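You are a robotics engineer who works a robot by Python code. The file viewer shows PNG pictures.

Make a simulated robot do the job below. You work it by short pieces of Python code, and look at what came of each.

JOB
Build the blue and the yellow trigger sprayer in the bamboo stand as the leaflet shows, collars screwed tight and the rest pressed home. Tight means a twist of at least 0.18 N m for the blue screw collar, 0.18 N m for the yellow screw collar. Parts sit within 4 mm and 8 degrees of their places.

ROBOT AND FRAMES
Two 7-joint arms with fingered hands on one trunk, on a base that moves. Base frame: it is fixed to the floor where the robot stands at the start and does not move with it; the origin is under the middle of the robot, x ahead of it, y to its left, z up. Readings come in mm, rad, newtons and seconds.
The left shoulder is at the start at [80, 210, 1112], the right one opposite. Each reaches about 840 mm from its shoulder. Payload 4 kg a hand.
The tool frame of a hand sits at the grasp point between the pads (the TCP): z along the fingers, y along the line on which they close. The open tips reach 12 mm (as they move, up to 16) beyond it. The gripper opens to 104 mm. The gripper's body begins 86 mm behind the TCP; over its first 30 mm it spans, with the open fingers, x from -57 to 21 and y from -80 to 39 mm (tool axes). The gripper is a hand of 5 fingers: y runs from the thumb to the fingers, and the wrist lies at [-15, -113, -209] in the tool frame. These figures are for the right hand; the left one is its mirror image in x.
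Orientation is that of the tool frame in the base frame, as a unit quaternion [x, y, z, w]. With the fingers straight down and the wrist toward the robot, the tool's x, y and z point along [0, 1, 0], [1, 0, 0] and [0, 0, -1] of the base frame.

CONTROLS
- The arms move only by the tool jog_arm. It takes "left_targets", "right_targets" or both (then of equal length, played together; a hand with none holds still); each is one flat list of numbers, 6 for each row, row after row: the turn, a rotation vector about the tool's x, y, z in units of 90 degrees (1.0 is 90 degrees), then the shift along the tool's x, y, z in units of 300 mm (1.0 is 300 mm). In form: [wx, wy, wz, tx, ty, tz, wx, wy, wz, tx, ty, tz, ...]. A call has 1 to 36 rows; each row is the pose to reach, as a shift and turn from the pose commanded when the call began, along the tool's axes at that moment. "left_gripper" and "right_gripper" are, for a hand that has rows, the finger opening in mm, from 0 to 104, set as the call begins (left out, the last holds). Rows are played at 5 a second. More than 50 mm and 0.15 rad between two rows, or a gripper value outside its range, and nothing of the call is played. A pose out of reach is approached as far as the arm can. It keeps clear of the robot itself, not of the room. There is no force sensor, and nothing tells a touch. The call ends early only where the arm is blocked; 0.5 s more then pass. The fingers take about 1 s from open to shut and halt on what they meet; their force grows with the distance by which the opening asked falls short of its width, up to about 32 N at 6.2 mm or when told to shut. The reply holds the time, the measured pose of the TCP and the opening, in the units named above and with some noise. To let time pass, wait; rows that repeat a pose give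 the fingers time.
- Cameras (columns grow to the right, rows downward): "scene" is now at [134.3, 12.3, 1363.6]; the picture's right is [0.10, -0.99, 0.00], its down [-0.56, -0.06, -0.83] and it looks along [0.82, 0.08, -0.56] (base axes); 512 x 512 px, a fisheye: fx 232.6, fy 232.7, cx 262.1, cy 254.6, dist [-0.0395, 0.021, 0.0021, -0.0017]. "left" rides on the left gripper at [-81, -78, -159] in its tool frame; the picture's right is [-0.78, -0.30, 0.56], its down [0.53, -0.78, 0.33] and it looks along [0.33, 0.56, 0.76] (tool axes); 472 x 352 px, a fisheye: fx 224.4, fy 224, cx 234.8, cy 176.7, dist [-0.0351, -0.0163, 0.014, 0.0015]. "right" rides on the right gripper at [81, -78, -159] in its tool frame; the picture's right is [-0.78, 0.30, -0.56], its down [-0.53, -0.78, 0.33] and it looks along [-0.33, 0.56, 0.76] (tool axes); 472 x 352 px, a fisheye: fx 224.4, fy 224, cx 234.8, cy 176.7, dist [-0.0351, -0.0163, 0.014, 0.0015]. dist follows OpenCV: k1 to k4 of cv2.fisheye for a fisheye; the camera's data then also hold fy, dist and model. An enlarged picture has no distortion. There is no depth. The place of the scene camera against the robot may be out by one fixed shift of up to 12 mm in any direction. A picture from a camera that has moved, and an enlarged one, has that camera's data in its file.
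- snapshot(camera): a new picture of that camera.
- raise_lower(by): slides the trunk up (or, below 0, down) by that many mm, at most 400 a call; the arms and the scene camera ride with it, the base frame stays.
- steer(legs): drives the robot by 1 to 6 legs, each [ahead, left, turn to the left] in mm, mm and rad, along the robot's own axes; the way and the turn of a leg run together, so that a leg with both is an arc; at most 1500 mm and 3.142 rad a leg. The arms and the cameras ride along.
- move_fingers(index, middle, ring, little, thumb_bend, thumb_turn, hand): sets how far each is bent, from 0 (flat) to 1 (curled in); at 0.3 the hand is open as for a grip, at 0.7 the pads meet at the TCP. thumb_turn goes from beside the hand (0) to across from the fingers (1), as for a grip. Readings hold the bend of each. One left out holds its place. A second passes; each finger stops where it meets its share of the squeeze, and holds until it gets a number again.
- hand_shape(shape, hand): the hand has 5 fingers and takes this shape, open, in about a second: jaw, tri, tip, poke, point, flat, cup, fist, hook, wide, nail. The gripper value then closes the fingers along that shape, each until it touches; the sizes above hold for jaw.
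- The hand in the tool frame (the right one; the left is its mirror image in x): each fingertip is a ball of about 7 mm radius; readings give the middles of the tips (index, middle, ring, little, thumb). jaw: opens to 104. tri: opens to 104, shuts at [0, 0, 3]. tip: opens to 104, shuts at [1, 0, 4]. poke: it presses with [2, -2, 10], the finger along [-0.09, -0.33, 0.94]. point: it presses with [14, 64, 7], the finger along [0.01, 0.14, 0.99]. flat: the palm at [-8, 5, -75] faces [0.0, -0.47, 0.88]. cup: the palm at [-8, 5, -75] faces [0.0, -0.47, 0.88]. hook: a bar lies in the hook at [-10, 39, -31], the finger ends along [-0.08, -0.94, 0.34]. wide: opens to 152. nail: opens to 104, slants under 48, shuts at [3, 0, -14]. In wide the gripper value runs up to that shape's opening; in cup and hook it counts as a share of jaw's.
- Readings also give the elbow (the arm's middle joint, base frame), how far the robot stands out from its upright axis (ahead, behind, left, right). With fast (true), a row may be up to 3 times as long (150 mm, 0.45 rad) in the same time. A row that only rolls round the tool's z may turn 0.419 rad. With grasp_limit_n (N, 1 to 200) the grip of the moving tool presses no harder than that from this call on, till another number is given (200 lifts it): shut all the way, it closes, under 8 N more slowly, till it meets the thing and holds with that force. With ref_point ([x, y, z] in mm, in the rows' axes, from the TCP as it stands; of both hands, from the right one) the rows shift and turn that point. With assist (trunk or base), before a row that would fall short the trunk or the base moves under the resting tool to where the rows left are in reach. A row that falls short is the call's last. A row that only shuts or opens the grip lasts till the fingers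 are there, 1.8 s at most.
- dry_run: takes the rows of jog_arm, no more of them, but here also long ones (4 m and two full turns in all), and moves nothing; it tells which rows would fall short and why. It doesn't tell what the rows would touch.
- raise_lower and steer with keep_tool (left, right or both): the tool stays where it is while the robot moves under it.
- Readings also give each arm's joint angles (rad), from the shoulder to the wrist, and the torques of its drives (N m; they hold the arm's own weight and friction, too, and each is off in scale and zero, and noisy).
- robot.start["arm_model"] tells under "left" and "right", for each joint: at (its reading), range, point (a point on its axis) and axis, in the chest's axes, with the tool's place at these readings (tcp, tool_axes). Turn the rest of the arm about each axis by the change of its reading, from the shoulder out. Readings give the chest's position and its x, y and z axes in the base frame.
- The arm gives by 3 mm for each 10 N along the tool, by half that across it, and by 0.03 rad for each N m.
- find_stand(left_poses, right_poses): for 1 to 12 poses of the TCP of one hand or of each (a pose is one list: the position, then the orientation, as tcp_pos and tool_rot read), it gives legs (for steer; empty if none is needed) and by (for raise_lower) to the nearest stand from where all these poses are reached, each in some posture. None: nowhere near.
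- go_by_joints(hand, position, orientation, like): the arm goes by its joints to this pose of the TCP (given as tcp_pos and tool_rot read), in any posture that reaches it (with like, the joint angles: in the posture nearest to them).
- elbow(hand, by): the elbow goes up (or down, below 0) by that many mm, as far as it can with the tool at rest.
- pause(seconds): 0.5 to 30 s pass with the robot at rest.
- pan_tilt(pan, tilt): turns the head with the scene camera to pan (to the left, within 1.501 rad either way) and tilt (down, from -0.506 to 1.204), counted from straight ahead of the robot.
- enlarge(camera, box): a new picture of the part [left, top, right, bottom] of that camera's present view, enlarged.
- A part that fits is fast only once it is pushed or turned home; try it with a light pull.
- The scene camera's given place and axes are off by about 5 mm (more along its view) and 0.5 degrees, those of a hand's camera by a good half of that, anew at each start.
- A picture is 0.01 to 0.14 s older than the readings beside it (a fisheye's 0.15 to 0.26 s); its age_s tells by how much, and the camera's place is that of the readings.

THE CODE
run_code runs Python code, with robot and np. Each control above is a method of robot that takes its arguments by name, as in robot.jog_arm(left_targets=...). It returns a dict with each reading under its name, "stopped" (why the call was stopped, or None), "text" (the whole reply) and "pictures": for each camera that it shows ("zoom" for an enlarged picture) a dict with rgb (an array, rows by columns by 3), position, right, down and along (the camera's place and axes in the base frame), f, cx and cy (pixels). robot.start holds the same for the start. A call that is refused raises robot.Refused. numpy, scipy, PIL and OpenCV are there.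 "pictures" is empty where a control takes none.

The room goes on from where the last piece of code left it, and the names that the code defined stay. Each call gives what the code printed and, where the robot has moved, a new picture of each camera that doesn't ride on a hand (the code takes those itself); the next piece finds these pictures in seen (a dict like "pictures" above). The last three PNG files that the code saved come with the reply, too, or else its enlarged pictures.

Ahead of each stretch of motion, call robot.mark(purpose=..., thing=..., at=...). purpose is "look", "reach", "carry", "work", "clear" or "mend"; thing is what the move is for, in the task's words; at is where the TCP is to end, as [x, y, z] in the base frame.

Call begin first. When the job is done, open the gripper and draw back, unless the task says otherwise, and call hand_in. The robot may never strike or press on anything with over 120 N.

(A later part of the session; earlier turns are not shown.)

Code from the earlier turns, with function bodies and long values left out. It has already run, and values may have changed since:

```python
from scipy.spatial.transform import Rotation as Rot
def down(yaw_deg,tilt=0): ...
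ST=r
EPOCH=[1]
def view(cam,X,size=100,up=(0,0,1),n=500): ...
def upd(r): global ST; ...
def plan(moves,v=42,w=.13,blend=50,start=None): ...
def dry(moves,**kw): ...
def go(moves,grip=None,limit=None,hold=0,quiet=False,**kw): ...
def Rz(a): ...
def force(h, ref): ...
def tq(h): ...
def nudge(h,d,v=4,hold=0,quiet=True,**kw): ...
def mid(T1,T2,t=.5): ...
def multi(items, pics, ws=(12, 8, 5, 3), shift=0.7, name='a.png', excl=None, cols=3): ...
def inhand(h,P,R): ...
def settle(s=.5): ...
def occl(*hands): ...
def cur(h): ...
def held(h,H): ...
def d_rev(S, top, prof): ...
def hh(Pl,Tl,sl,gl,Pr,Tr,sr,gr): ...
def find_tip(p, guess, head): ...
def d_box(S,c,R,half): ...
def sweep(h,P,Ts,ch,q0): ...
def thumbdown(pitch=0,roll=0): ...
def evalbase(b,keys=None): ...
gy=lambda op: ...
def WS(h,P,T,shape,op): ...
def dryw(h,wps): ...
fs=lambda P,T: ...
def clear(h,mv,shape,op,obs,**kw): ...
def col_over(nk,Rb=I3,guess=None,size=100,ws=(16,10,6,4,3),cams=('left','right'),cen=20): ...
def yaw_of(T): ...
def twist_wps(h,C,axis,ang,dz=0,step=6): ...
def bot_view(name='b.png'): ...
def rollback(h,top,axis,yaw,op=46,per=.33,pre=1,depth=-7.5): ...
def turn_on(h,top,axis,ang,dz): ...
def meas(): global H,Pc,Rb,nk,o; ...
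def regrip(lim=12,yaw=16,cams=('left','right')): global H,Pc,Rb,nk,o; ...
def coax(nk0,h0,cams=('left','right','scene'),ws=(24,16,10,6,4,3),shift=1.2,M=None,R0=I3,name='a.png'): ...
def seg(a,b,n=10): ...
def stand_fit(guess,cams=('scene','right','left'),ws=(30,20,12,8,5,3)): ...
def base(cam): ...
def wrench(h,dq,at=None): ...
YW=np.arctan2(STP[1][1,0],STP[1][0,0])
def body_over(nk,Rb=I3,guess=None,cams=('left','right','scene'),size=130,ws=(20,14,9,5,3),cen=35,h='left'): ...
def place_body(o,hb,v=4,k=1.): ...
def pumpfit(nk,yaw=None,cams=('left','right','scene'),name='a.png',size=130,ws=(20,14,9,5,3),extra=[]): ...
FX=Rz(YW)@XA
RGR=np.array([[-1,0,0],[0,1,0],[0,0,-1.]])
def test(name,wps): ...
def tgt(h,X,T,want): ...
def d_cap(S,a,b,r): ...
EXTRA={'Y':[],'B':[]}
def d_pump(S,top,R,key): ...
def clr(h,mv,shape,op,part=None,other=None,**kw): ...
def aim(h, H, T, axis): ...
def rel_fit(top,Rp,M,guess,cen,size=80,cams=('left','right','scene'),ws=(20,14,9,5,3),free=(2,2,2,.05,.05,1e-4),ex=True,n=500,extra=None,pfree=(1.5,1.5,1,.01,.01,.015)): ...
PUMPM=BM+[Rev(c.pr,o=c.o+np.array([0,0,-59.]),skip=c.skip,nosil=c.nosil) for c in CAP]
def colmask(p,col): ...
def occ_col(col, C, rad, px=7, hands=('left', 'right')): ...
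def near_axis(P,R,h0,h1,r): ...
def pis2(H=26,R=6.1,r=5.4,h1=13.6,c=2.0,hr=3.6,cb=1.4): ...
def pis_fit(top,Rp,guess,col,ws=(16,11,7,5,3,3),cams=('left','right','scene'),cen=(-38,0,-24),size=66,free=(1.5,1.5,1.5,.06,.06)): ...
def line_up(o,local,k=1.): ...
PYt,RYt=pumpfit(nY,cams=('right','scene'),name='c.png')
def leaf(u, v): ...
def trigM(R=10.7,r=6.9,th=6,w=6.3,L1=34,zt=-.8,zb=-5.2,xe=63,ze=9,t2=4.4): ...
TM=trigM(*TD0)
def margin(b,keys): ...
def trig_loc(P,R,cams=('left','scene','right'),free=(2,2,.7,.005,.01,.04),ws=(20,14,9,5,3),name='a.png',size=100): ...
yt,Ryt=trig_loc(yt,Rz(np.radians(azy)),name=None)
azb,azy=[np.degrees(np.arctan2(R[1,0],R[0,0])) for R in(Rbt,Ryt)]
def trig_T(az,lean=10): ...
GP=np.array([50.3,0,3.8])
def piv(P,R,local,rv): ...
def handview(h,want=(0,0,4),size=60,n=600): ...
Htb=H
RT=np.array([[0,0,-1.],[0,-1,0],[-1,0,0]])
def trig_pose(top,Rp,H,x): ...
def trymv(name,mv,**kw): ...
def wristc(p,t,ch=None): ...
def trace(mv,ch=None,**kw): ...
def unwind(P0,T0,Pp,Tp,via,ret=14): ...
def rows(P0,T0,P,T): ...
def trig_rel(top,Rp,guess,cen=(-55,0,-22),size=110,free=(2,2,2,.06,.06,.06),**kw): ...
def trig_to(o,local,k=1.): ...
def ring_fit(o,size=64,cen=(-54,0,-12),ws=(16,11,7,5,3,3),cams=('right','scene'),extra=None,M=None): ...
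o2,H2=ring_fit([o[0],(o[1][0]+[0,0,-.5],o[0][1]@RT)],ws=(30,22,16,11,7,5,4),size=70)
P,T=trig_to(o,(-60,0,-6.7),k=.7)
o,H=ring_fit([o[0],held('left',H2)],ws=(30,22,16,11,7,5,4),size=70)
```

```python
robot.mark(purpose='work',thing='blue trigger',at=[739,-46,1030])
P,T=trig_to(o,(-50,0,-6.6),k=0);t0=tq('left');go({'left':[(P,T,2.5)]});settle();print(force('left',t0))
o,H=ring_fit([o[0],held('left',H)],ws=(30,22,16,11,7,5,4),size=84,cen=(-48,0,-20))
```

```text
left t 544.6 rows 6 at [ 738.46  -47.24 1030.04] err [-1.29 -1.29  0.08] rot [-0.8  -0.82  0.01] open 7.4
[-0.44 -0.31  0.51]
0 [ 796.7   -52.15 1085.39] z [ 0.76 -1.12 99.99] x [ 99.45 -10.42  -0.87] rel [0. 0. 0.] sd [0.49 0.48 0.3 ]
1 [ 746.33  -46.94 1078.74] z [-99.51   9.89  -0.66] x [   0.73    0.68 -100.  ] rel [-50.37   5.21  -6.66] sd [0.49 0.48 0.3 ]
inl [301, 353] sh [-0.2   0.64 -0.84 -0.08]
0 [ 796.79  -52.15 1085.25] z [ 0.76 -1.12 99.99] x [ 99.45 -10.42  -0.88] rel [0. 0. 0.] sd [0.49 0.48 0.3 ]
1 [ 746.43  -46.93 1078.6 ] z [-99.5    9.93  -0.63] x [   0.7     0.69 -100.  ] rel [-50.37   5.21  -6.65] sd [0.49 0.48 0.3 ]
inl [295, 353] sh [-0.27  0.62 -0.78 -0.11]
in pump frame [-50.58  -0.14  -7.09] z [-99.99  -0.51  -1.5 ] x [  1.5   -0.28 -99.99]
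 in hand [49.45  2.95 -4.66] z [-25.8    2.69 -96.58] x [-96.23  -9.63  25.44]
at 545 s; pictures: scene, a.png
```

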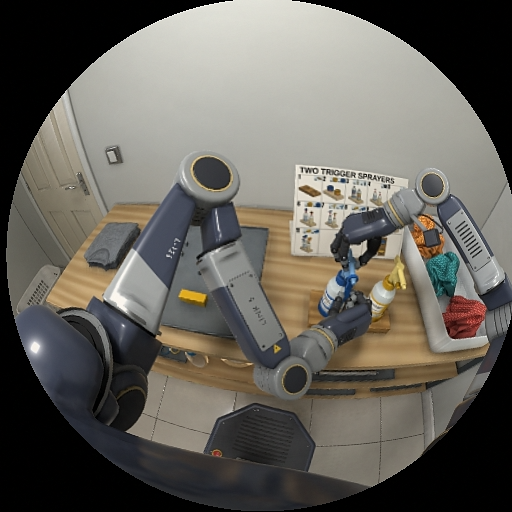

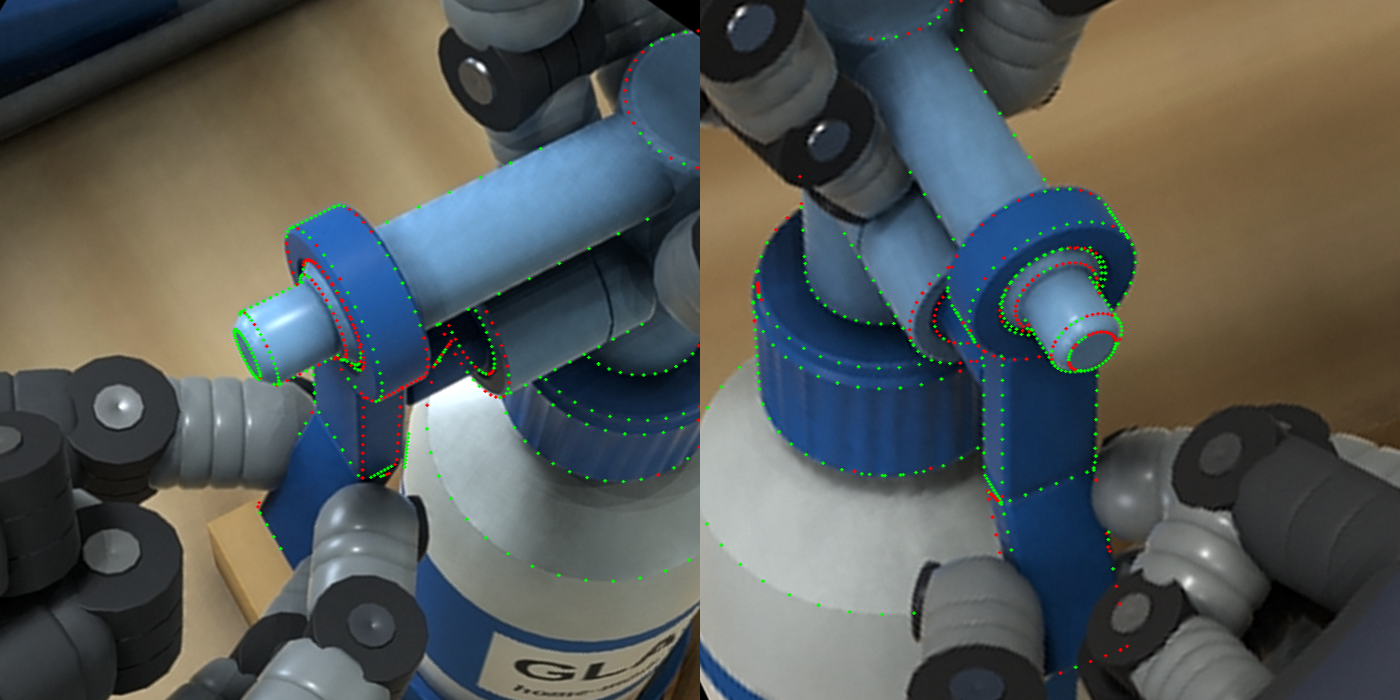

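```python
top,Rp=o[0];ring=o[1][0]
Tg=Rp@Rz(-YW)@thumbdown(3,0);print(Tg)
Pg=tgt('left',ring,Tg,(0,1.,1.5));P,T=cur('left')
robot.mark(purpose='reach',thing='blue trigger',at=Pg.round().tolist())
mv={'left':[(P-FX*1+[0,0,1.5],T,1.2),(Pg-FX*2,Tg,14),(Pg,Tg,8)]}
dry(mv,blend=2);clr('left',mv,'tri',36,other=('tri',20),blend=2)
go(mv,grip={'left':36},limit=200,blend=2);settle()
o,H=ring_fit(o,ws=(30,22,16,11,7,5,4),size=100,cen=(-48,0,-20));print(ST['left_fingertips'])
```

```text
[[ 0.06 -0.1   0.99]
 [-0.02 -0.99 -0.1 ]
 [ 1.   -0.01 -0.06]]
7 rows: every row is in reach
left fingertips at the last pose, as now bent (base frame): [[750.0, -55.0, 1069.0], [750.0, -57.0, 1087.0], [684.0, -35.0, 1108.0], [679.0, -33.0, 1120.0], [751.0, -32.0, 1079.0]]
Y [77, 78, 78, 76, 75, 75, 75]
B [12, 12, 15, 16, 14, 11, 10]
hand [43, 43, 38, 31, 26, 24, 21]
low [960, 961, 965, 970, 976, 981, 982]
left t 547.9 rows 7 at [ 744.87  -44.14 1077.88] err [-0.17  1.65 -0.83] rot [ 1.98  2.35 -1.45] open 36.2
0 [ 797.18  -51.87 1084.98] z [ 0.64 -1.35 99.99] x [99.56 -9.3  -0.77] rel [0. 0. 0.] sd [0.49 0.5  0.29]
1 [ 746.47  -47.08 1078.15] z [-99.59   8.91   1.22] x [ -1.04   2.11 -99.97] rel [-50.72   4.79  -6.83] sd [0.49 0.5  0.3 ]
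inl [301, 337] sh [-0.22  0.79 -0.64 -0.52]
0 [ 797.21  -51.86 1084.96] z [ 0.64 -1.31 99.99] x [99.57 -9.26 -0.76] rel [0. 0. 0.] sd [0.49 0.49 0.29]
1 [ 746.51  -47.09 1078.1 ] z [-99.62   8.65   1.25] x [ -1.07   2.15 -99.97] rel [-50.7    4.77  -6.85] sd [0.49 0.49 0.3 ]
inl [302, 339] sh [-0.25  0.79 -0.63 -0.52]
in pump frame [-50.87  -0.04  -7.24] z [-100.     -0.61    0.5 ] x [  -0.5     0.79 -100.  ]
 in hand [0.53 2.68 1.89] z [ -5.01   1.85 -99.86] x [-99.87  -0.82   4.99]
[[-9.4, 25.4, 4.4], [9.4, 24.9, 4.0], [25.4, -7.2, -56.5], [36.6, -8.2, -62.0], [0.4, -25.5, 3.3]]
at 548 s; pictures: scene, a.png
```

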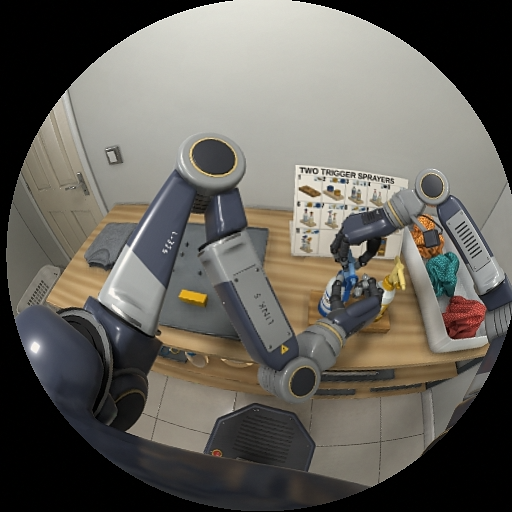

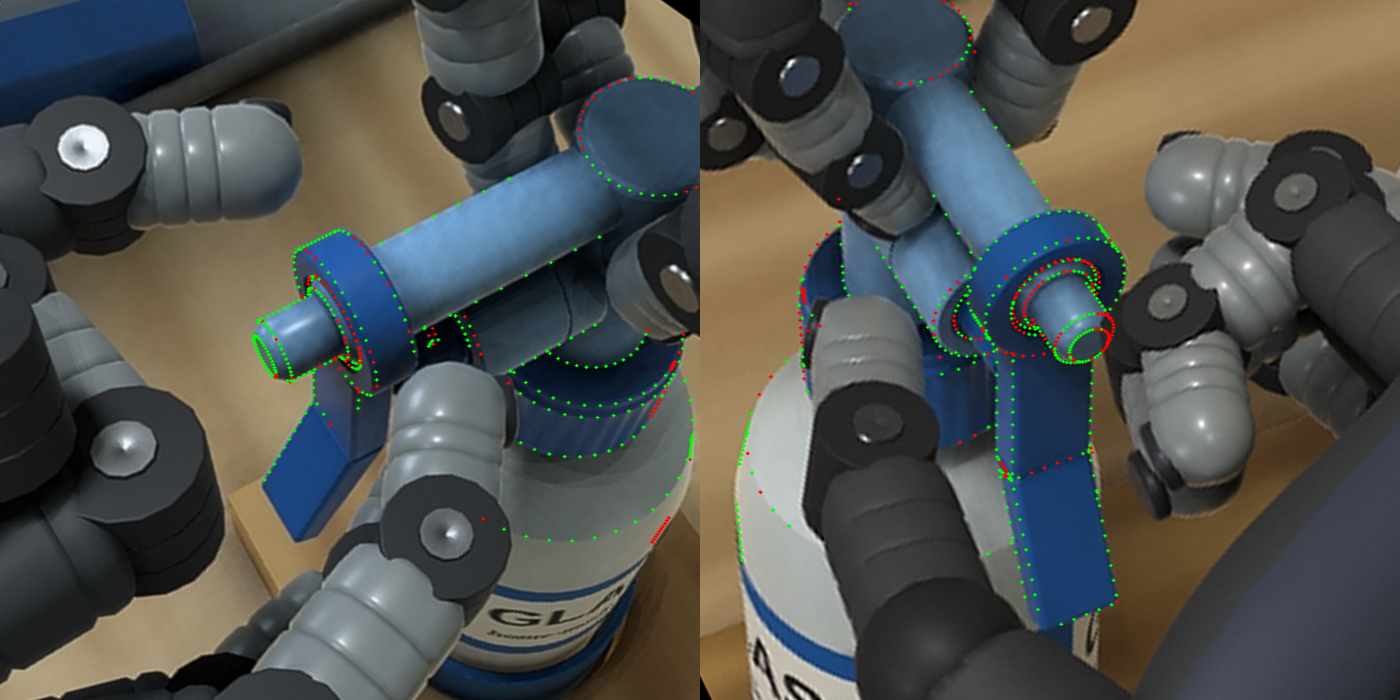

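```python
r=upd(robot.jog_arm(left_targets=[0,0,0,.5/300,1.6/300,.3/300],left_gripper=0.,grasp_limit_n=14))
print(ST['left_opening'],ST['left_fingertips'])
robot.mark(purpose='work',thing='blue trigger',at=[753,-46,1078])
def rep():
    global o,H
    o,H=ring_fit(o,ws=(30,22,16,11,7,5,4),size=100,cen=(-44,0,-20));print(ST['left_opening'],ST['left_fingertips'],ST['right_opening'])
t0=tq('left');ax=o[0][1][:,0];nudge('left',ax*5,v=2.5);settle();print(force('left',t0));rep()
```

```text
23.9 [[-9.0, 19.8, 4.1], [8.8, 17.5, 3.8], [25.4, -7.2, -56.5], [36.6, -8.2, -62.0], [0.6, -18.5, 3.8]]
left moved [ 5.02 -1.49  1.16] dF [-4.66  1.69  2.39] t 550.2
[-5.14  2.14  2.  ]
0 [ 799.33  -51.12 1084.56] z [ 1.63 -0.85 99.98] x [99.83 -5.56 -1.68] rel [0. 0. 0.] sd [0.49 0.51 0.29]
1 [ 748.55  -48.74 1078.71] z [-99.8    6.07   1.98] x [ -2.23  -4.08 -99.89] rel [-50.79   2.37  -5.84] sd [0.5  0.51 0.33]
inl [255, 256] sh [ 0.03 -0.03 -0.2  -0.72]
0 [ 799.75  -51.09 1084.5 ] z [ 1.68 -0.64 99.98] x [99.85 -5.26 -1.71] rel [0. 0. 0.] sd [0.49 0.5  0.29]
1 [ 748.91  -48.71 1078.73] z [-99.89   4.09   2.19] x [ -2.37  -4.49 -99.87] rel [-50.85   2.39  -5.77] sd [0.5  0.51 0.34]
inl [248, 255] sh [-0.35  0.11 -0.11 -0.44]
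in pump frame [-50.8   -0.33  -6.64] z [-99.99  -1.16   0.48] x [ -0.42  -5.16 -99.87]
 in hand [-0.97  1.34 -1.28] z [ -3.96   6.58 -99.71] x [-99.73   5.98   4.35]
13.8 [[-8.2, 14.3, 4.6], [9.0, 14.5, 4.0], [24.9, -6.1, -64.0], [36.2, -7.1, -68.8], [1.0, -14.1, 2.1]] 9.8
at 551 s; pictures: scene, a.png
```

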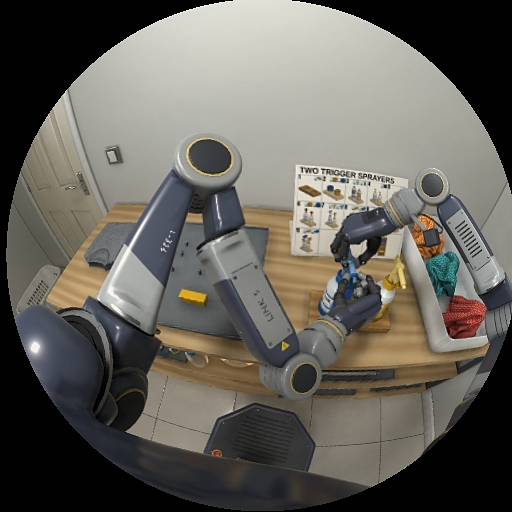

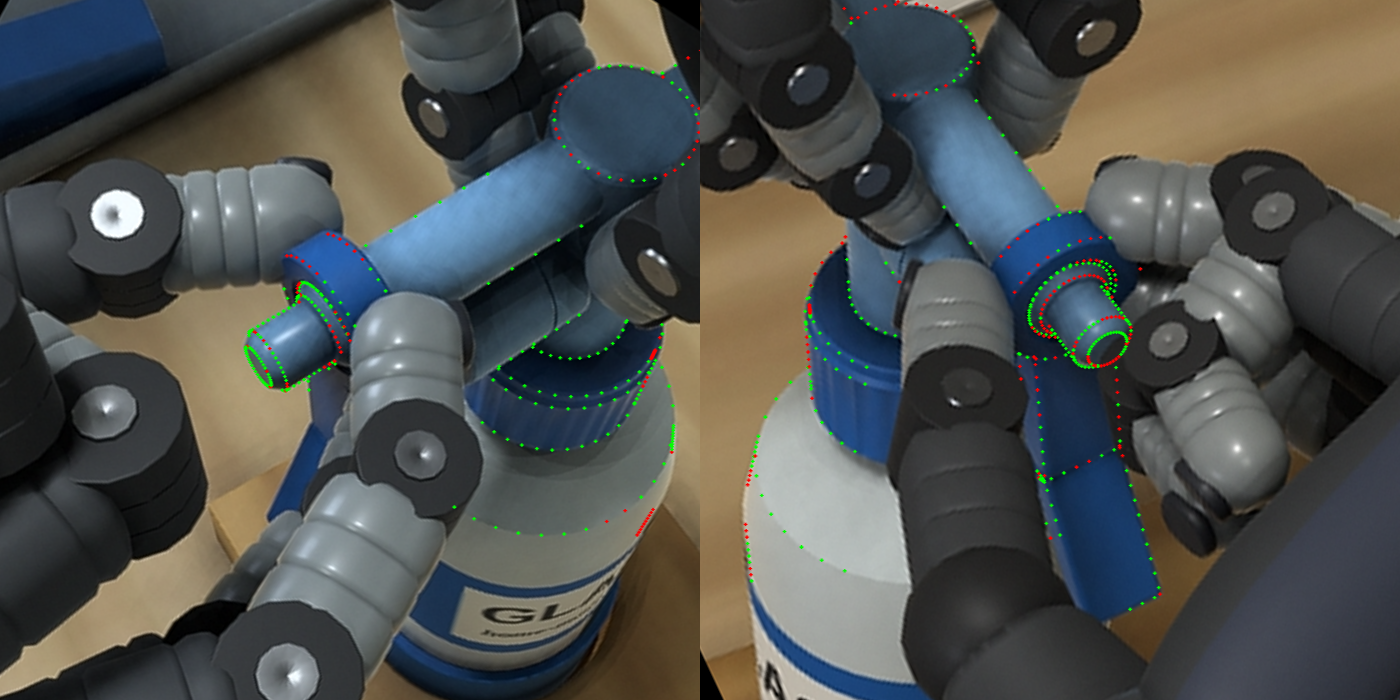

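```python
P,T=cur('left');ring0=np.array([746.5,-46.6,1078.5])
Pg=tgt('left',ring0,T,(0,1.4,4.6));print(Pg-P)
go({'left':[(Pg,T,4)]},grip={'left':24},limit=200);settle();rep()
```

```text
[-8.29  2.81 -0.83]
left t 551.8 rows 3 at [ 743.17  -43.87 1078.49] err [ 1.09  0.86 -0.31] rot [-0.41 -0.77  1.54] open 21.7
0 [ 798.33  -51.74 1085.27] z [  0.35  -0.86 100.  ] x [ 99.27 -12.07  -0.45] rel [0. 0. 0.] sd [0.49 0.49 0.28]
1 [ 747.96  -45.55 1078.95] z [-99.41  10.71   1.44] x [ -1.9   -4.18 -99.89] rel [-50.37   6.19  -6.32] sd [0.49 0.49 0.29]
inl [278, 347] sh [ 0.05 -0.43  0.05  0.73]
0 [ 798.1   -51.69 1085.34] z [ 0.2  -1.2  99.99] x [ 99.22 -12.49  -0.35] rel [0. 0. 0.] sd [0.49 0.49 0.28]
1 [ 747.77  -45.26 1079.  ] z [-99.32  11.6    1.41] x [ -1.92  -4.32 -99.89] rel [-50.34   6.43  -6.34] sd [0.49 0.49 0.29]
inl [292, 339] sh [ 0.34 -0.34  0.17  0.53]
in pump frame [-50.72   0.02  -6.52] z [-99.99  -0.88   1.07] x [ -1.02  -5.69 -99.83]
 in hand [0.65 0.84 4.68] z [ -4.74  -1.1  -99.88] x [-99.73   5.71   4.67]
23.3 [[-8.1, 19.1, 5.0], [8.5, 19.1, 3.6], [25.3, -6.9, -57.7], [35.5, -9.3, -63.0], [-0.5, -20.1, 3.1]] 9.8
at 552 s; pictures: scene, a.png
```

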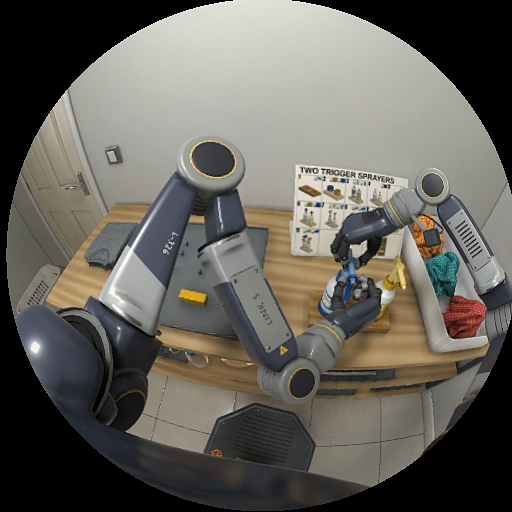

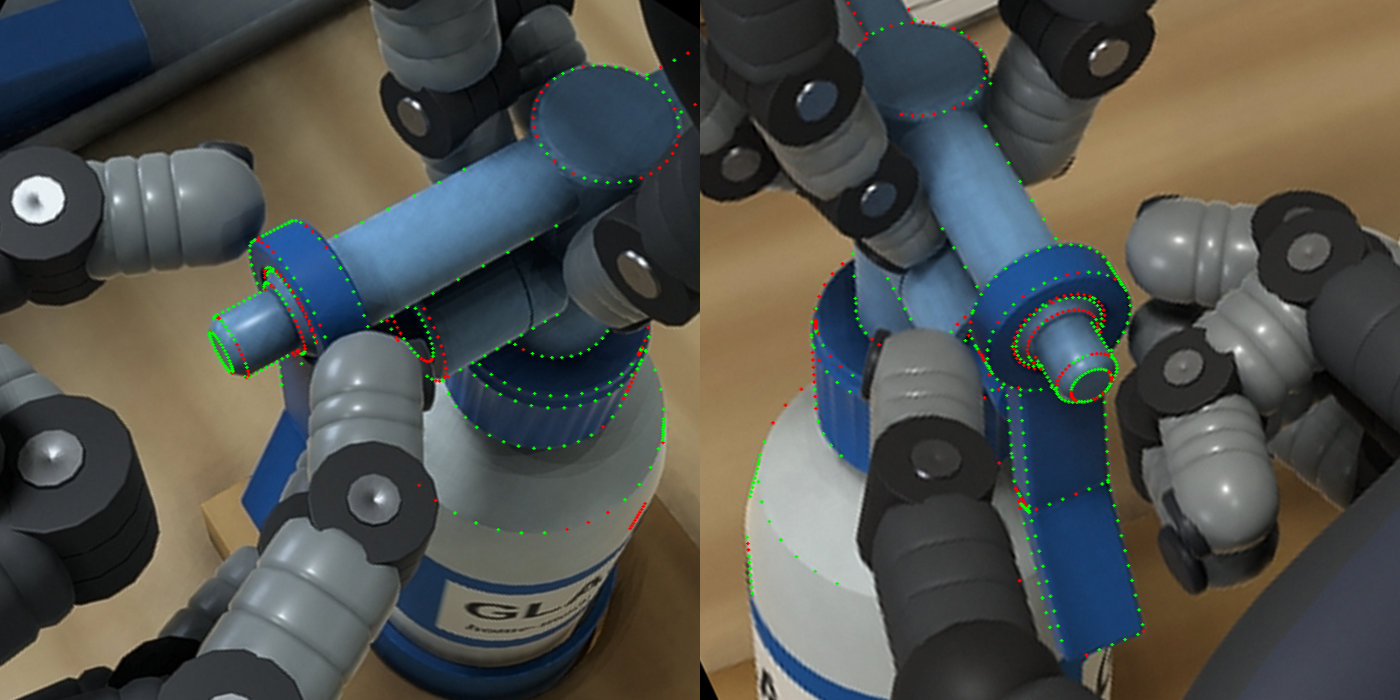

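```python
r=upd(robot.jog_arm(left_targets=[0,0,0,.5/300,-.3/300,0]*3,left_gripper=0.,grasp_limit_n=16))
print(ST['left_opening'],ST['left_fingertips'],ST['t'])
t0=tq('left');ax=o[0][1][:,0];P,T=cur('left');D=Rot.from_rotvec(ax*np.radians(3.)).as_matrix()
go({'left':[(P+ax*2,D@T,2.5),(P+ax*11,D@T,3)]},blend=1);settle();print(force('left',t0));rep()
```

```text
13.6 [[-9.0, 13.8, 4.1], [8.9, 15.5, 4.0], [25.4, -6.1, -64.5], [37.3, -5.6, -70.1], [0.1, -13.7, 3.4]] 554.0
left t 555.5 rows 5 at [ 749.13  -46.6  1080.9 ] err [-4.62 -1.26  1.95] rot [ 1.17  1.44 -6.45] open 14.5
[-9.65  2.28  2.71]
0 [ 800.75  -51.81 1086.58] z [ 2.68 -1.3  99.96] x [99.8  -5.69 -2.75] rel [0. 0. 0.] sd [0.5  0.51 0.3 ]
1 [ 749.95  -48.36 1080.85] z [-99.74   6.95   2.08] x [ -2.52  -6.24 -99.77] rel [-50.8    3.45  -5.74] sd [0.51 0.52 0.35]
inl [239, 218] sh [ 0.83 -0.43 -0.22 -0.4 ]
0 [ 801.34  -51.87 1086.81] z [ 2.87 -1.11 99.95] x [99.82 -5.3  -2.93] rel [0. 0. 0.] sd [0.5  0.51 0.29]
1 [ 750.48  -48.84 1081.43] z [-99.85   4.79   2.76] x [ -3.01  -5.33 -99.81] rel [-50.86   3.02  -5.39] sd [0.5  0.52 0.32]
inl [254, 246] sh [ 0.25 -0.12 -0.19  0.13]
in pump frame [-50.77   0.26  -6.88] z [-100.     -0.5    -0.17] x [  0.2   -6.44 -99.79]
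 in hand [0.71 1.91 1.57] z [ -3.11   6.14 -99.76] x [-99.19  12.11   3.83]
14.5 [[-9.0, 13.8, 4.1], [8.9, 14.7, 3.0], [25.2, -4.6, -66.1], [37.8, -5.0, -71.2], [-0.2, -12.8, 2.7]] 9.9
at 556 s; pictures: scene, a.png
```

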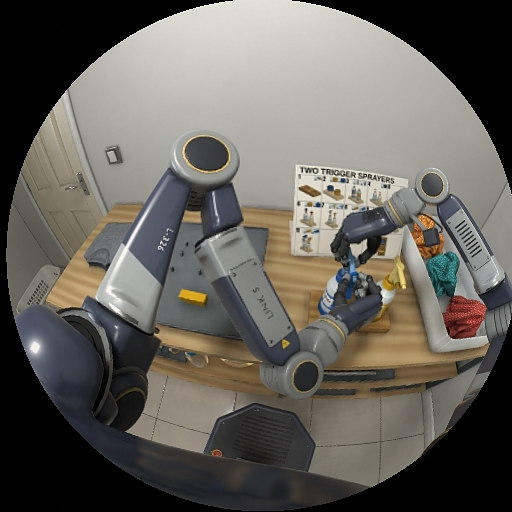

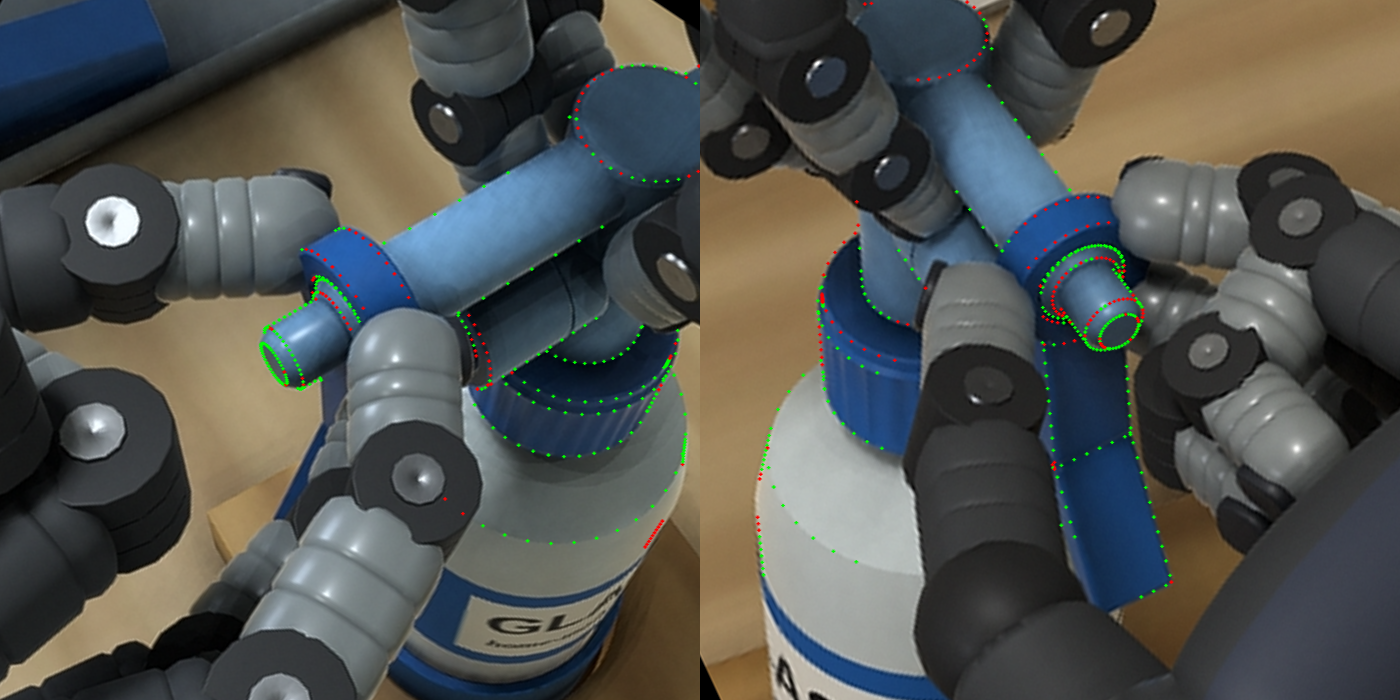

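```python
P,T=cur('left')
r=upd(robot.jog_arm(left_targets=np.r_[[np.r_[0,0,0,(T.T@(-ax*d))/300] for d in(3,7,11,14,16)]].ravel().tolist()));settle();print(force('left',t0),cur('left')[0]-P);rep()
```

```text
[-0.85  0.68  1.73] [-11.16   3.56  -1.03]
0 [ 798.34  -51.45 1084.87] z [  0.12  -0.64 100.  ] x [99.67 -8.14 -0.17] rel [0. 0. 0.] sd [0.49 0.5  0.3 ]
1 [ 753.03  -49.24 1076.9 ] z [-98.76   9.4   12.54] x [-12.66  -0.75 -99.19] rel [-45.31   2.21  -7.97] sd [0.49 0.5  0.34]
inl [216, 205] sh [-0.5   0.94 -0.23  0.51]
0 [ 797.9   -51.55 1084.44] z [ -0.03  -0.65 100.  ] x [99.65 -8.33 -0.03] rel [0. 0. 0.] sd [0.49 0.5  0.3 ]
1 [ 753.89  -49.16 1075.73] z [-98.26  11.34  14.71] x [-14.96  -1.36 -98.87] rel [-44.01   2.39  -8.71] sd [0.49 0.5  0.33]
inl [211, 196] sh [-0.22  0.46 -0.44  0.03]
in pump frame [-44.06  -1.34  -8.71] z [-98.87   3.2   14.67] x [-14.77  -3.24 -98.85]
 in hand [-2.86  4.54 16.71] z [  8.5   -1.88 -99.62] x [-99.16   9.62  -8.64]
10.5 [[-7.9, 9.4, 2.6], [9.3, 12.7, 3.8], [24.1, -3.9, -65.4], [36.9, -5.1, -70.8], [-0.1, -6.6, 2.1]] 9.9
at 558 s; pictures: scene, a.png
```

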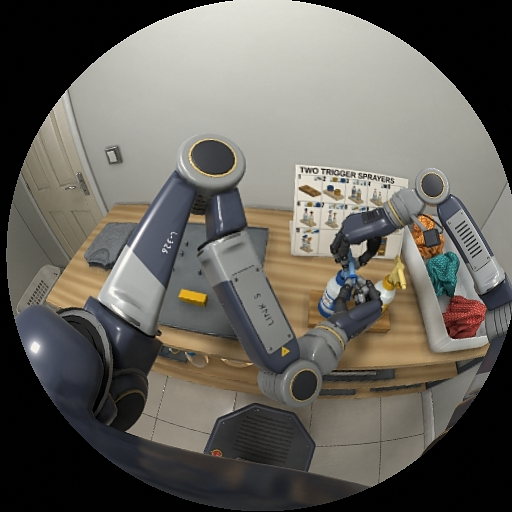

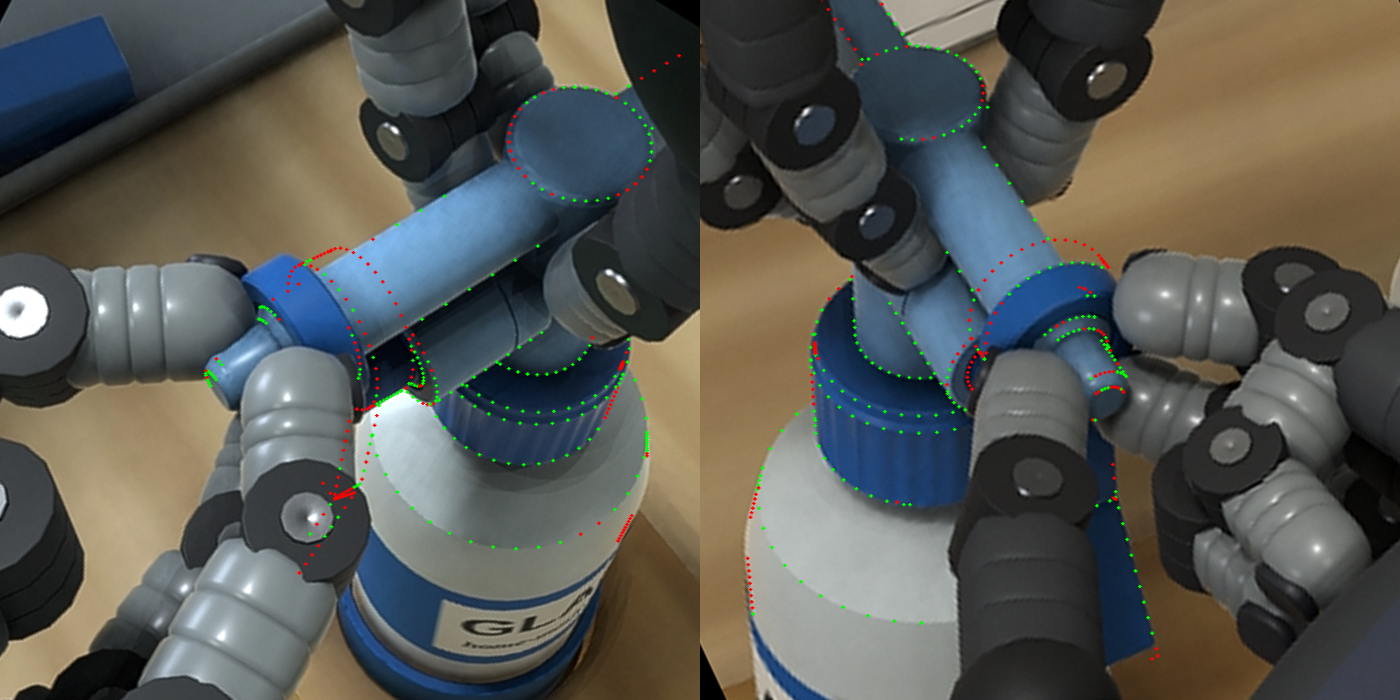

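```python
top,Rp=o[0];g=(top+Rp@np.array([-50.8,0,-6.7]),Rp@RT@Rz(np.radians(3.4)))
o,H=ring_fit([o[0],g],ws=(22,16,11,7,5,4),size=100,cen=(-44,0,-20))
P,T=cur('left');T2=Rot.from_rotvec(-ax*np.radians(3.)).as_matrix()@T
Pg=tgt('left',o[1][0],T2,(0,1.4,-1.5));print(Pg-P)
go({'left':[(P-ax*.5,T,.4),(Pg,T2,5)]},grip={'left':26},limit=200,blend=.2)
r=upd(robot.jog_arm(left_targets=[0]*6*3,left_gripper=0.,grasp_limit_n=10));settle();rep();ring_a=o[0][1].T@(o[1][0]-o[0][0]);top_a=o[0][0]
```

```text
0 [ 797.74  -51.61 1084.37] z [ -0.07  -0.72 100.  ] x [99.65 -8.4   0.01] rel [0. 0. 0.] sd [0.49 0.49 0.3 ]
1 [ 747.66  -47.14 1077.82] z [-99.79   6.41   0.29] x [ -0.64  -5.38 -99.85] rel [-50.08   4.47  -6.56] sd [0.49 0.5  0.32]
inl [235, 205] sh [-0.12  0.32 -0.45 -0.  ]
0 [ 797.74  -51.64 1084.38] z [ -0.08  -0.76 100.  ] x [99.64 -8.43  0.01] rel [0. 0. 0.] sd [0.49 0.49 0.3 ]
1 [ 747.65  -47.16 1077.81] z [-99.82   5.92   0.32] x [ -0.64  -5.32 -99.86] rel [-50.09   4.48  -6.56] sd [0.49 0.5  0.32]
inl [235, 206] sh [-0.13  0.32 -0.45  0.01]
in pump frame [-50.29   0.19  -6.56] z [-99.97  -2.52   0.35] x [ -0.2   -6.11 -99.81]
 in hand [-1.27  3.07 10.18] z [ -5.51   4.64 -99.74] x [-99.08  12.11   6.04]
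[11.35 -2.75 -2.17]
left t 560.3 rows 5 at [ 748.11  -46.   1076.25] err [-1.18 -0.08 -1.49] rot [-0.7  -0.05  4.39] open 26.7
0 [ 797.9   -51.75 1084.63] z [ 0.51 -0.97 99.99] x [ 99.36 -11.32  -0.62] rel [0. 0. 0.] sd [0.49 0.49 0.28]
1 [ 747.55  -45.63 1077.94] z [-99.64   8.39   1.26] x [ -1.69  -5.1  -99.86] rel [-50.35   6.11  -6.69] sd [0.49 0.5  0.3 ]
inl [259, 279] sh [-0.12  0.3  -0.65 -0.02]
0 [ 797.9   -51.71 1084.68] z [ 0.51 -1.08 99.99] x [ 99.34 -11.45  -0.63] rel [0. 0. 0.] sd [0.49 0.49 0.28]
1 [ 747.56  -45.51 1078.02] z [-99.59   8.93   1.26] x [ -1.73  -5.13 -99.85] rel [-50.34   6.19  -6.66] sd [0.49 0.5  0.3 ]
inl [268, 279] sh [-0.06  0.4  -0.54 -0.02]
in pump frame [-50.68   0.32  -6.99] z [-99.97  -2.53   0.66] x [ -0.5   -6.31 -99.8 ]
 in hand [ 1.44 -0.65 -0.77] z [ -4.98   1.24 -99.87] x [-99.65   6.62   5.05]
13.6 [[-7.9, 12.3, 3.2], [8.5, 13.1, 3.7], [25.3, -4.1, -65.0], [37.0, -6.1, -69.9], [-1.0, -16.1, 2.6]] 9.6
at 563 s; pictures: scene, a.png
```

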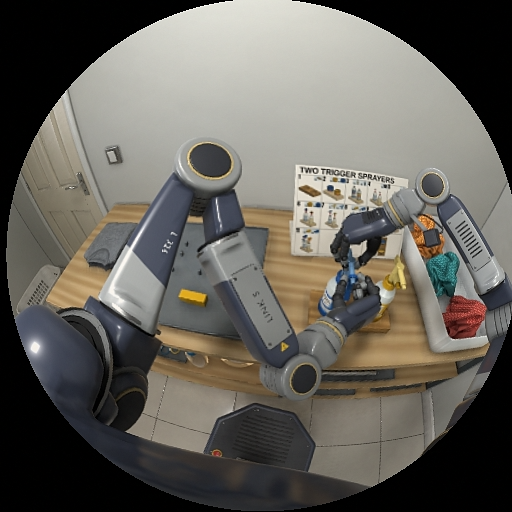

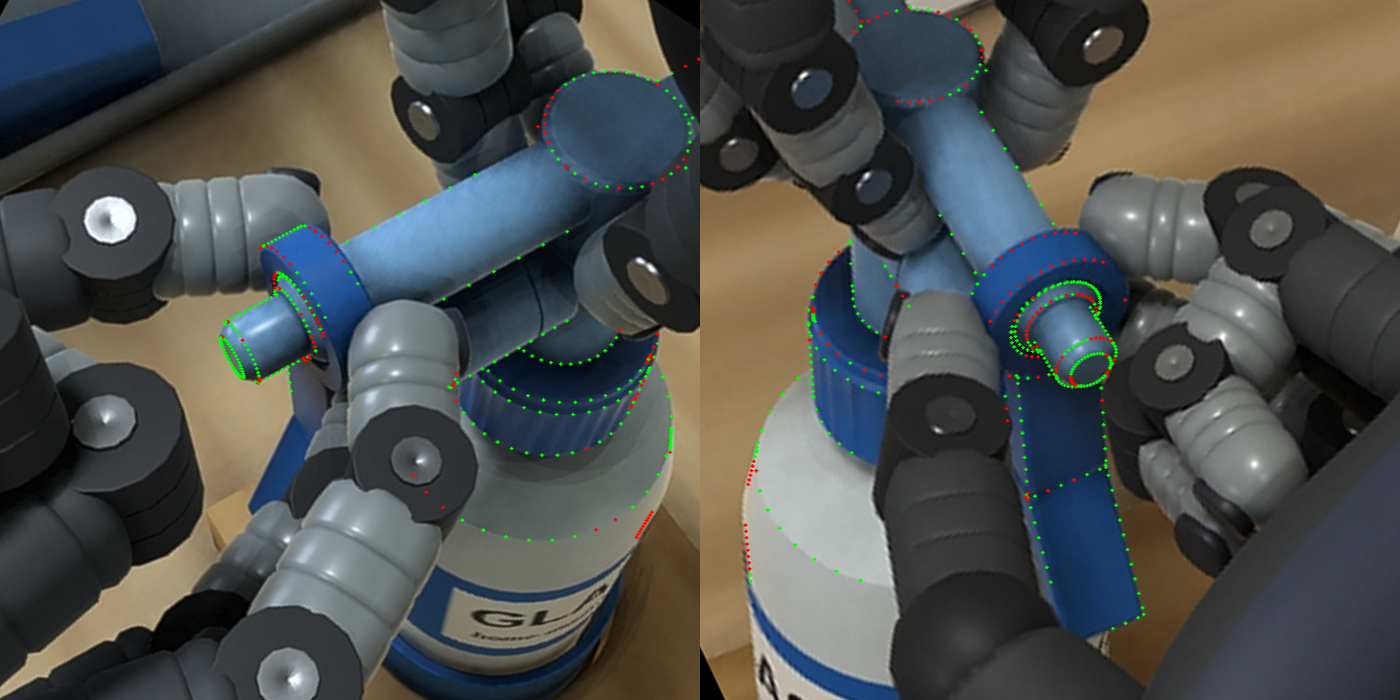

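```python
t0=tq('left');nudge('left',-ax*4.5,v=2.5);settle();print(force('left',t0));rep();print('pump moved',o[0][0]-top_a)
```

```text
left moved [-1.55  1.38  0.33] dF [ 4.02 -0.44 -0.54] t 563.5
[ 4.38 -0.77 -0.54]
0 [ 795.79  -51.1  1085.89] z [ -0.21  -0.87 100.  ] x [ 99.37 -11.19   0.11] rel [0. 0. 0.] sd [0.49 0.49 0.28]
1 [ 745.41  -45.14 1079.01] z [-99.6    8.87   0.52] x [ -0.99  -5.28 -99.86] rel [-50.38   5.96  -6.88] sd [0.49 0.49 0.3 ]
inl [277, 281] sh [-0.59  0.22 -0.45  0.26]
0 [ 795.45  -50.82 1086.01] z [ -0.24  -0.82 100.  ] x [ 99.38 -11.16   0.15] rel [0. 0. 0.] sd [0.49 0.49 0.28]
1 [ 745.06  -44.89 1079.13] z [-99.61   8.85   0.42] x [ -0.89  -5.27 -99.86] rel [-50.39   5.93  -6.88] sd [0.49 0.49 0.3 ]
inl [272, 279] sh [-0.18  0.27 -0.4   0.02]
in pump frame [-50.75   0.21  -6.81] z [-99.97  -2.32   0.59] x [ -0.44  -6.17 -99.81]
 in hand [ 2.17  0.14 -1.57] z [ -5.95   1.28 -99.81] x [-99.58   6.86   6.03]
13.2 [[-7.9, 12.3, 3.2], [7.6, 13.1, 3.7], [24.9, -3.5, -66.0], [37.8, -6.0, -71.4], [-1.0, -16.1, 2.6]] 9.6
pump moved [-2.45  0.88  1.33]
at 564 s; pictures: scene, a.png
```

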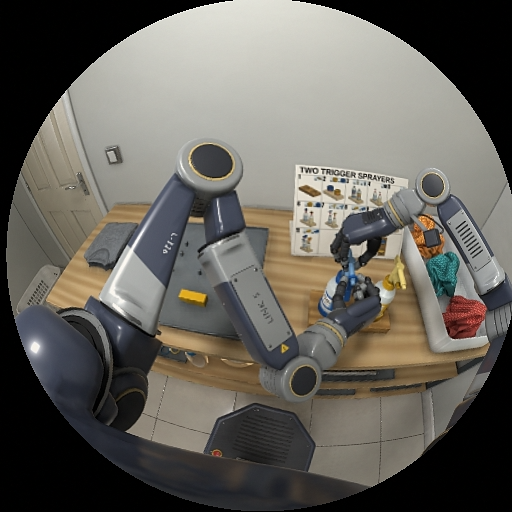

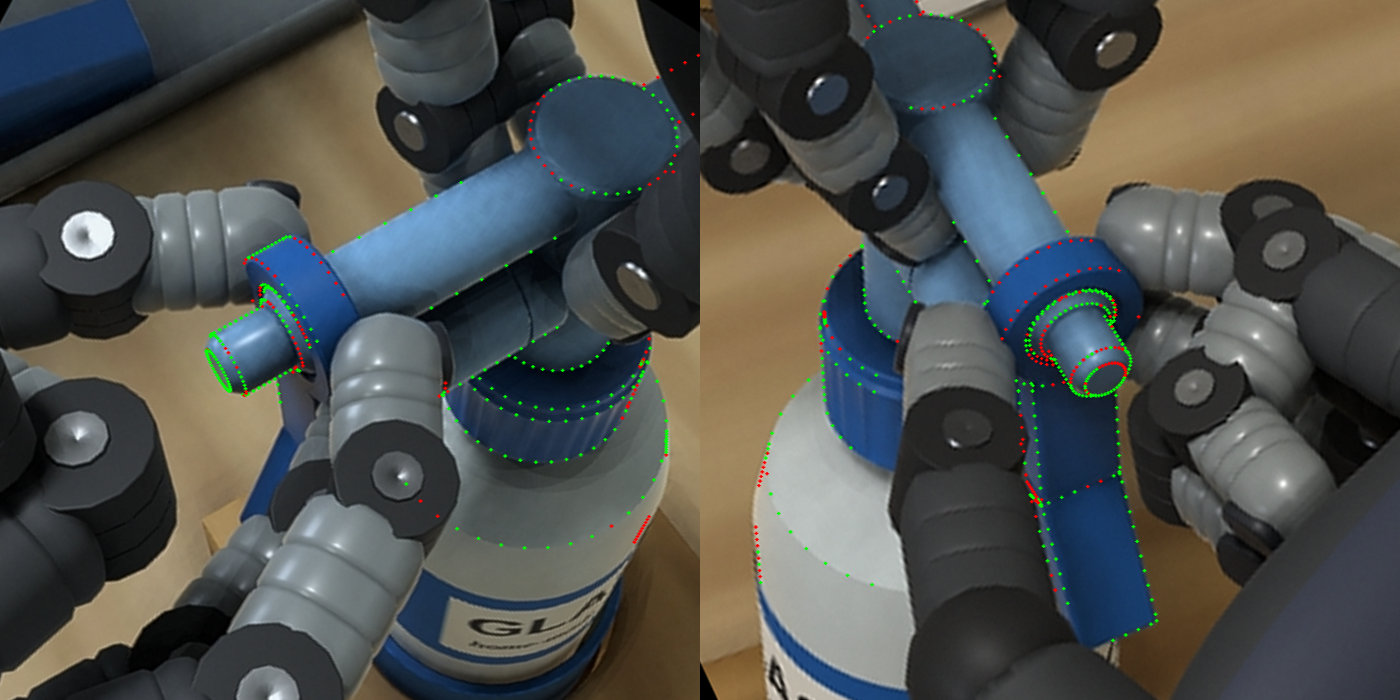

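```python
PBt,RBt=o[0]
print(EXTRA)
Ty=trig_T(azy,14);Gy=yt+Rz(np.radians(azy))@GP;Py=Gy-Ty@np.array([0,-.3,3.6]);print(Py)
P,T=cur('left')
def wind(Tp,via):
    w=[]
    for P,yaw,k in via:
        D=Rot.from_rotvec(Rot.from_matrix(Tp@down(-97).T).as_rotvec()*k).as_matrix();w.append((np.array(P,float),D@down(yaw)))
    return w
wl=[(P-FX*1,T,.8),(P-FX*30+[0,0,4],T,14)]+wind(T,[((722,40,1075),-85,.75),((790,170,1060),-40,.3),((850,350,1020),45,.05),((880,540,950),140,0)])+[(Py+[0,-3,36],Ty,25),(Py+[0,0,14],Ty,12)]
mv={'left':wl};pl=plan(mv,blend=40,w=.14);print(len(pl['left'][0]))
def drylong(mv,**kw):
    pl=plan(mv,**kw);N=len(list(pl.values())[0][0]);idx=np.unique(np.linspace(0,N-1,min(N,36)).round().astype(int))
    r=robot.dry_run(**{h+'_targets':rows(*cur(h),*pl[h])[idx].ravel().tolist() for h in pl});print(N,'rows:',r['text'].split('\n')[0][:400]);return r
drylong(mv,blend=40,w=.14)
Pp,Tp=trig_pose(PYt,RYt,Htb,-80);print(Pp)
test('to yellow pre',[(P-FX*30,T),(Pp+[0,60,30],mid(T,Tp)),(Pp,Tp),(Pp+FX*30,Tp),(Pp+FX*38+[0,0,48],T)])
```

```text
{'Y': [((-38, 0, -28.6), (-30, 0, -28.6), 5.5)], 'B': [((-38, 0, -28.6), (-30, 0, -28.6), 5.5)]}
[891.04 618.35 878.84]
43
43 rows: left hand would fall short: row 8, 9, 10, 11, 12, 13, 14, 15, 16, 17, 18, 19, 20, 21, 22, 23, 24, 25, 26, 27, 28, 29, 30, 31, 32, 33, 34, 35, 36 (row 8: the arm would meet the robot's body; short by 23.0 mm and 0.157 rad; another posture of the arm reaches the last pose; with assist the robot looks for a place from which the rows are in reach)
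[ 696.1  -161.09 1028.93]
to yellow pre every row is in reach
at 564 s; pictures: scene
```

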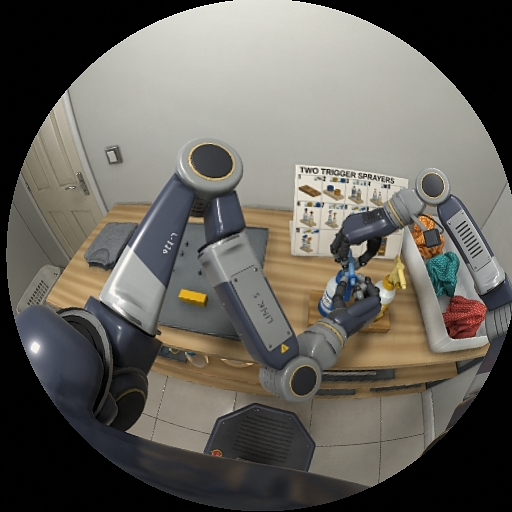

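```python
TRIG=[((-47.9,0,-6.7),(-47.9,0,-6.7),11.2),((-48,0,-18),(-48,0,-43),6.8),((-48,0,-43),(-57,0,-65),6.8)]
EXTRA['B']=EXTRA['B']+TRIG
wl=[(P-FX*1,T,.8),(P-FX*26+[0,0,2],T,14)]+wind(Tp,[((728,35,1055),-88,.8),((800,160,1045),-40,.3),((860,350,1020),45,.05),((880,540,950),140,0)])+[(Py+[0,-3,36],Ty,25),(Py+[0,0,14],Ty,12)]
Pr,Tr=cur('right');Th=RYt@RGR;Ph=tgt('right',PYt,Th,(-1.5,.3,-9.5));print(Pr,Ph)
mv={'left':wl}
drylong(mv,blend=30,w=.14);clr('left',mv,'tri',34,other=('tri',20),blend=30,w=.14)
```

```text
[ 791.34  -50.54 1075.53] [ 782.33 -173.97 1075.28]
44 rows: every row is in reach
code192:2: RuntimeWarning: invalid value encountered in divide
  d=b-a;t=np.clip((S[:,:3]-a)@d/(d@d),0,1);return np.linalg.norm(S[:,:3]-a-t[:,None]*d,axis=1)-r-S[:,3]
Y [76, 77, 81, 98, 118, 139, 156, 172, 187, 203, 219, 235, 252, 271, 291, 310, 308, 308, 311, 316, 325, 337, 352, 369, 388, 408, 421, 427, 434, 443, 456, 472, 490, 511, 535, 559, 582, 602, 620, 637, 655, 670, 671, 671]
B [9, 9, 13, 3, 6, 24, 41, 56, 68, 82, 99, 118, 135, 152, 171, 191, 199, 198, 199, 203, 210, 222, 235, 251, 270, 289, 306, 309, 315, 324, 336, 352, 370, 390, 413, 438, 462, 484, 502, 519, 537, 551, 551, 551]
hand [19, 23, 37, 48, 42, 43, 47, 55, 62, 69, 78, 90, 104, 122, 142, 162, 173, 165, 159, 156, 158, 164, 176, 193, 213, 234, 245, 250, 258, 268, 283, 299, 318, 340, 364, 390, 416, 440, 461, 480, 501, 519, 523, 524]
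low [981, 982, 983, 991, 1003, 1015, 1027, 1037, 1034, 1032, 1030, 1028, 1027, 1026, 1024, 1022, 1020, 1018, 1017, 1015, 1014, 1012, 1011, 1009, 1007, 1003, 998, 992, 987, 981, 975, 969, 963, 958, 952, 946, 940, 932, 925, 917, 908, 897, 885, 879]
at 564 s; pictures: scene
```

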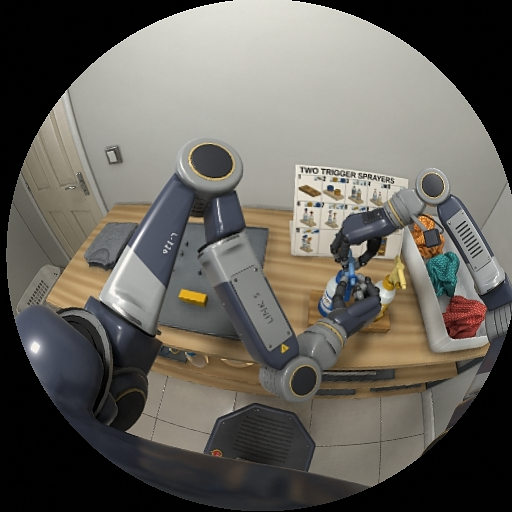

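```python
TRIG[0]=((-48.5,0,-6.7),(-47.5,0,-6.7),11.);EXTRA['B']=EXTRA['B'][:1]+TRIG
robot.mark(purpose='clear',thing='blue trigger',at=(P-FX*28).round().tolist())
P1=P-FX*28+[0,0,3]
go({'left':[(P+FX*.5,T,.5),(P1,T,14)]},grip={'left':34},limit=200,blend=.2)
wl=wind(Tp,[((728,40,1060),-88,.8),((800,160,1045),-40,.3),((860,350,1020),45,.05),((880,540,950),140,0)])+[(Py+[0,-3,36],Ty,25),(Py+[0,0,16],Ty,14)]
Pr,Tr=cur('right')
mv={'left':wl,'right':[(Pr+[0,0,1],Tr,.5),(Pr+[0,0,44],Tr,14),(Ph+[0,0,44],Th,22),(Ph+[0,0,6],Th,12)]}
drylong(mv,blend=20,w=.148);clr('left',mv,'tri',34,other=('tri',40),blend=20,w=.148);clr('right',mv,'tri',40,blend=20,w=.148)
```

```text
left t 565.1 rows 3 at [ 715.97  -42.48 1079.04] err [-2.74 -0.98 -0.82] rot [ 2.14  1.39 -2.41] open 32.8
39 rows: every row is in reach
Y [94, 117, 139, 161, 176, 191, 207, 223, 240, 257, 276, 297, 309, 308, 309, 313, 321, 332, 347, 364, 384, 405, 421, 426, 434, 444, 458, 474, 494, 517, 542, 568, 593, 611, 629, 647, 667, 671, 671]
B [10, 7, 23, 42, 56, 68, 81, 99, 118, 140, 157, 177, 197, 195, 194, 196, 202, 212, 228, 247, 267, 287, 301, 306, 315, 325, 338, 354, 374, 396, 421, 448, 473, 494, 511, 529, 548, 551, 551]
hand [51, 50, 45, 48, 52, 59, 68, 78, 90, 105, 125, 147, 169, 172, 168, 170, 177, 189, 208, 232, 261, 291, 307, 321, 337, 357, 380, 406, 435, 465, 494, 524, 551, 574, 594, 615, 637, 645, 646]
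low [990, 1003, 1017, 1031, 1041, 1038, 1035, 1032, 1030, 1028, 1026, 1024, 1022, 1020, 1018, 1016, 1014, 1013, 1011, 1010, 1008, 1004, 999, 993, 987, 981, 974, 968, 962, 956, 950, 944, 937, 929, 921, 912, 902, 888, 881]
Y [72, 72, 72, 72, 72, 72, 72, 73, 74, 76, 77, 79, 80, 79, 76, 71, 64, 58, 51, 45, 40, 34, 30, 26, 23, 21, 20, 21, 23, 23, 22, 20, 18, 15, 13, 11, 10, 9, 9]
B [9, 9, 9, 9, 9, 9, 9, 9, 10, 11, 13, 16, 18, 20, 21, 20, 19, 19, 20, 23, 27, 31, 36, 42, 48, 54, 61, 67, 74, 78, 79, 79, 78, 77, 75, 74, 73, 72, 72]
low [1063, 1063, 1063, 1063, 1063, 1063, 1067, 1072, 1077, 1081, 1086, 1091, 1095, 1100, 1104, 1106, 1107, 1107, 1107, 1107, 1107, 1107, 1107, 1107, 1107, 1107, 1107, 1108, 1107, 1103, 1100, 1096, 1092, 1088, 1084, 1080, 1076, 1072, 1070]
at 565 s; pictures: scene
```

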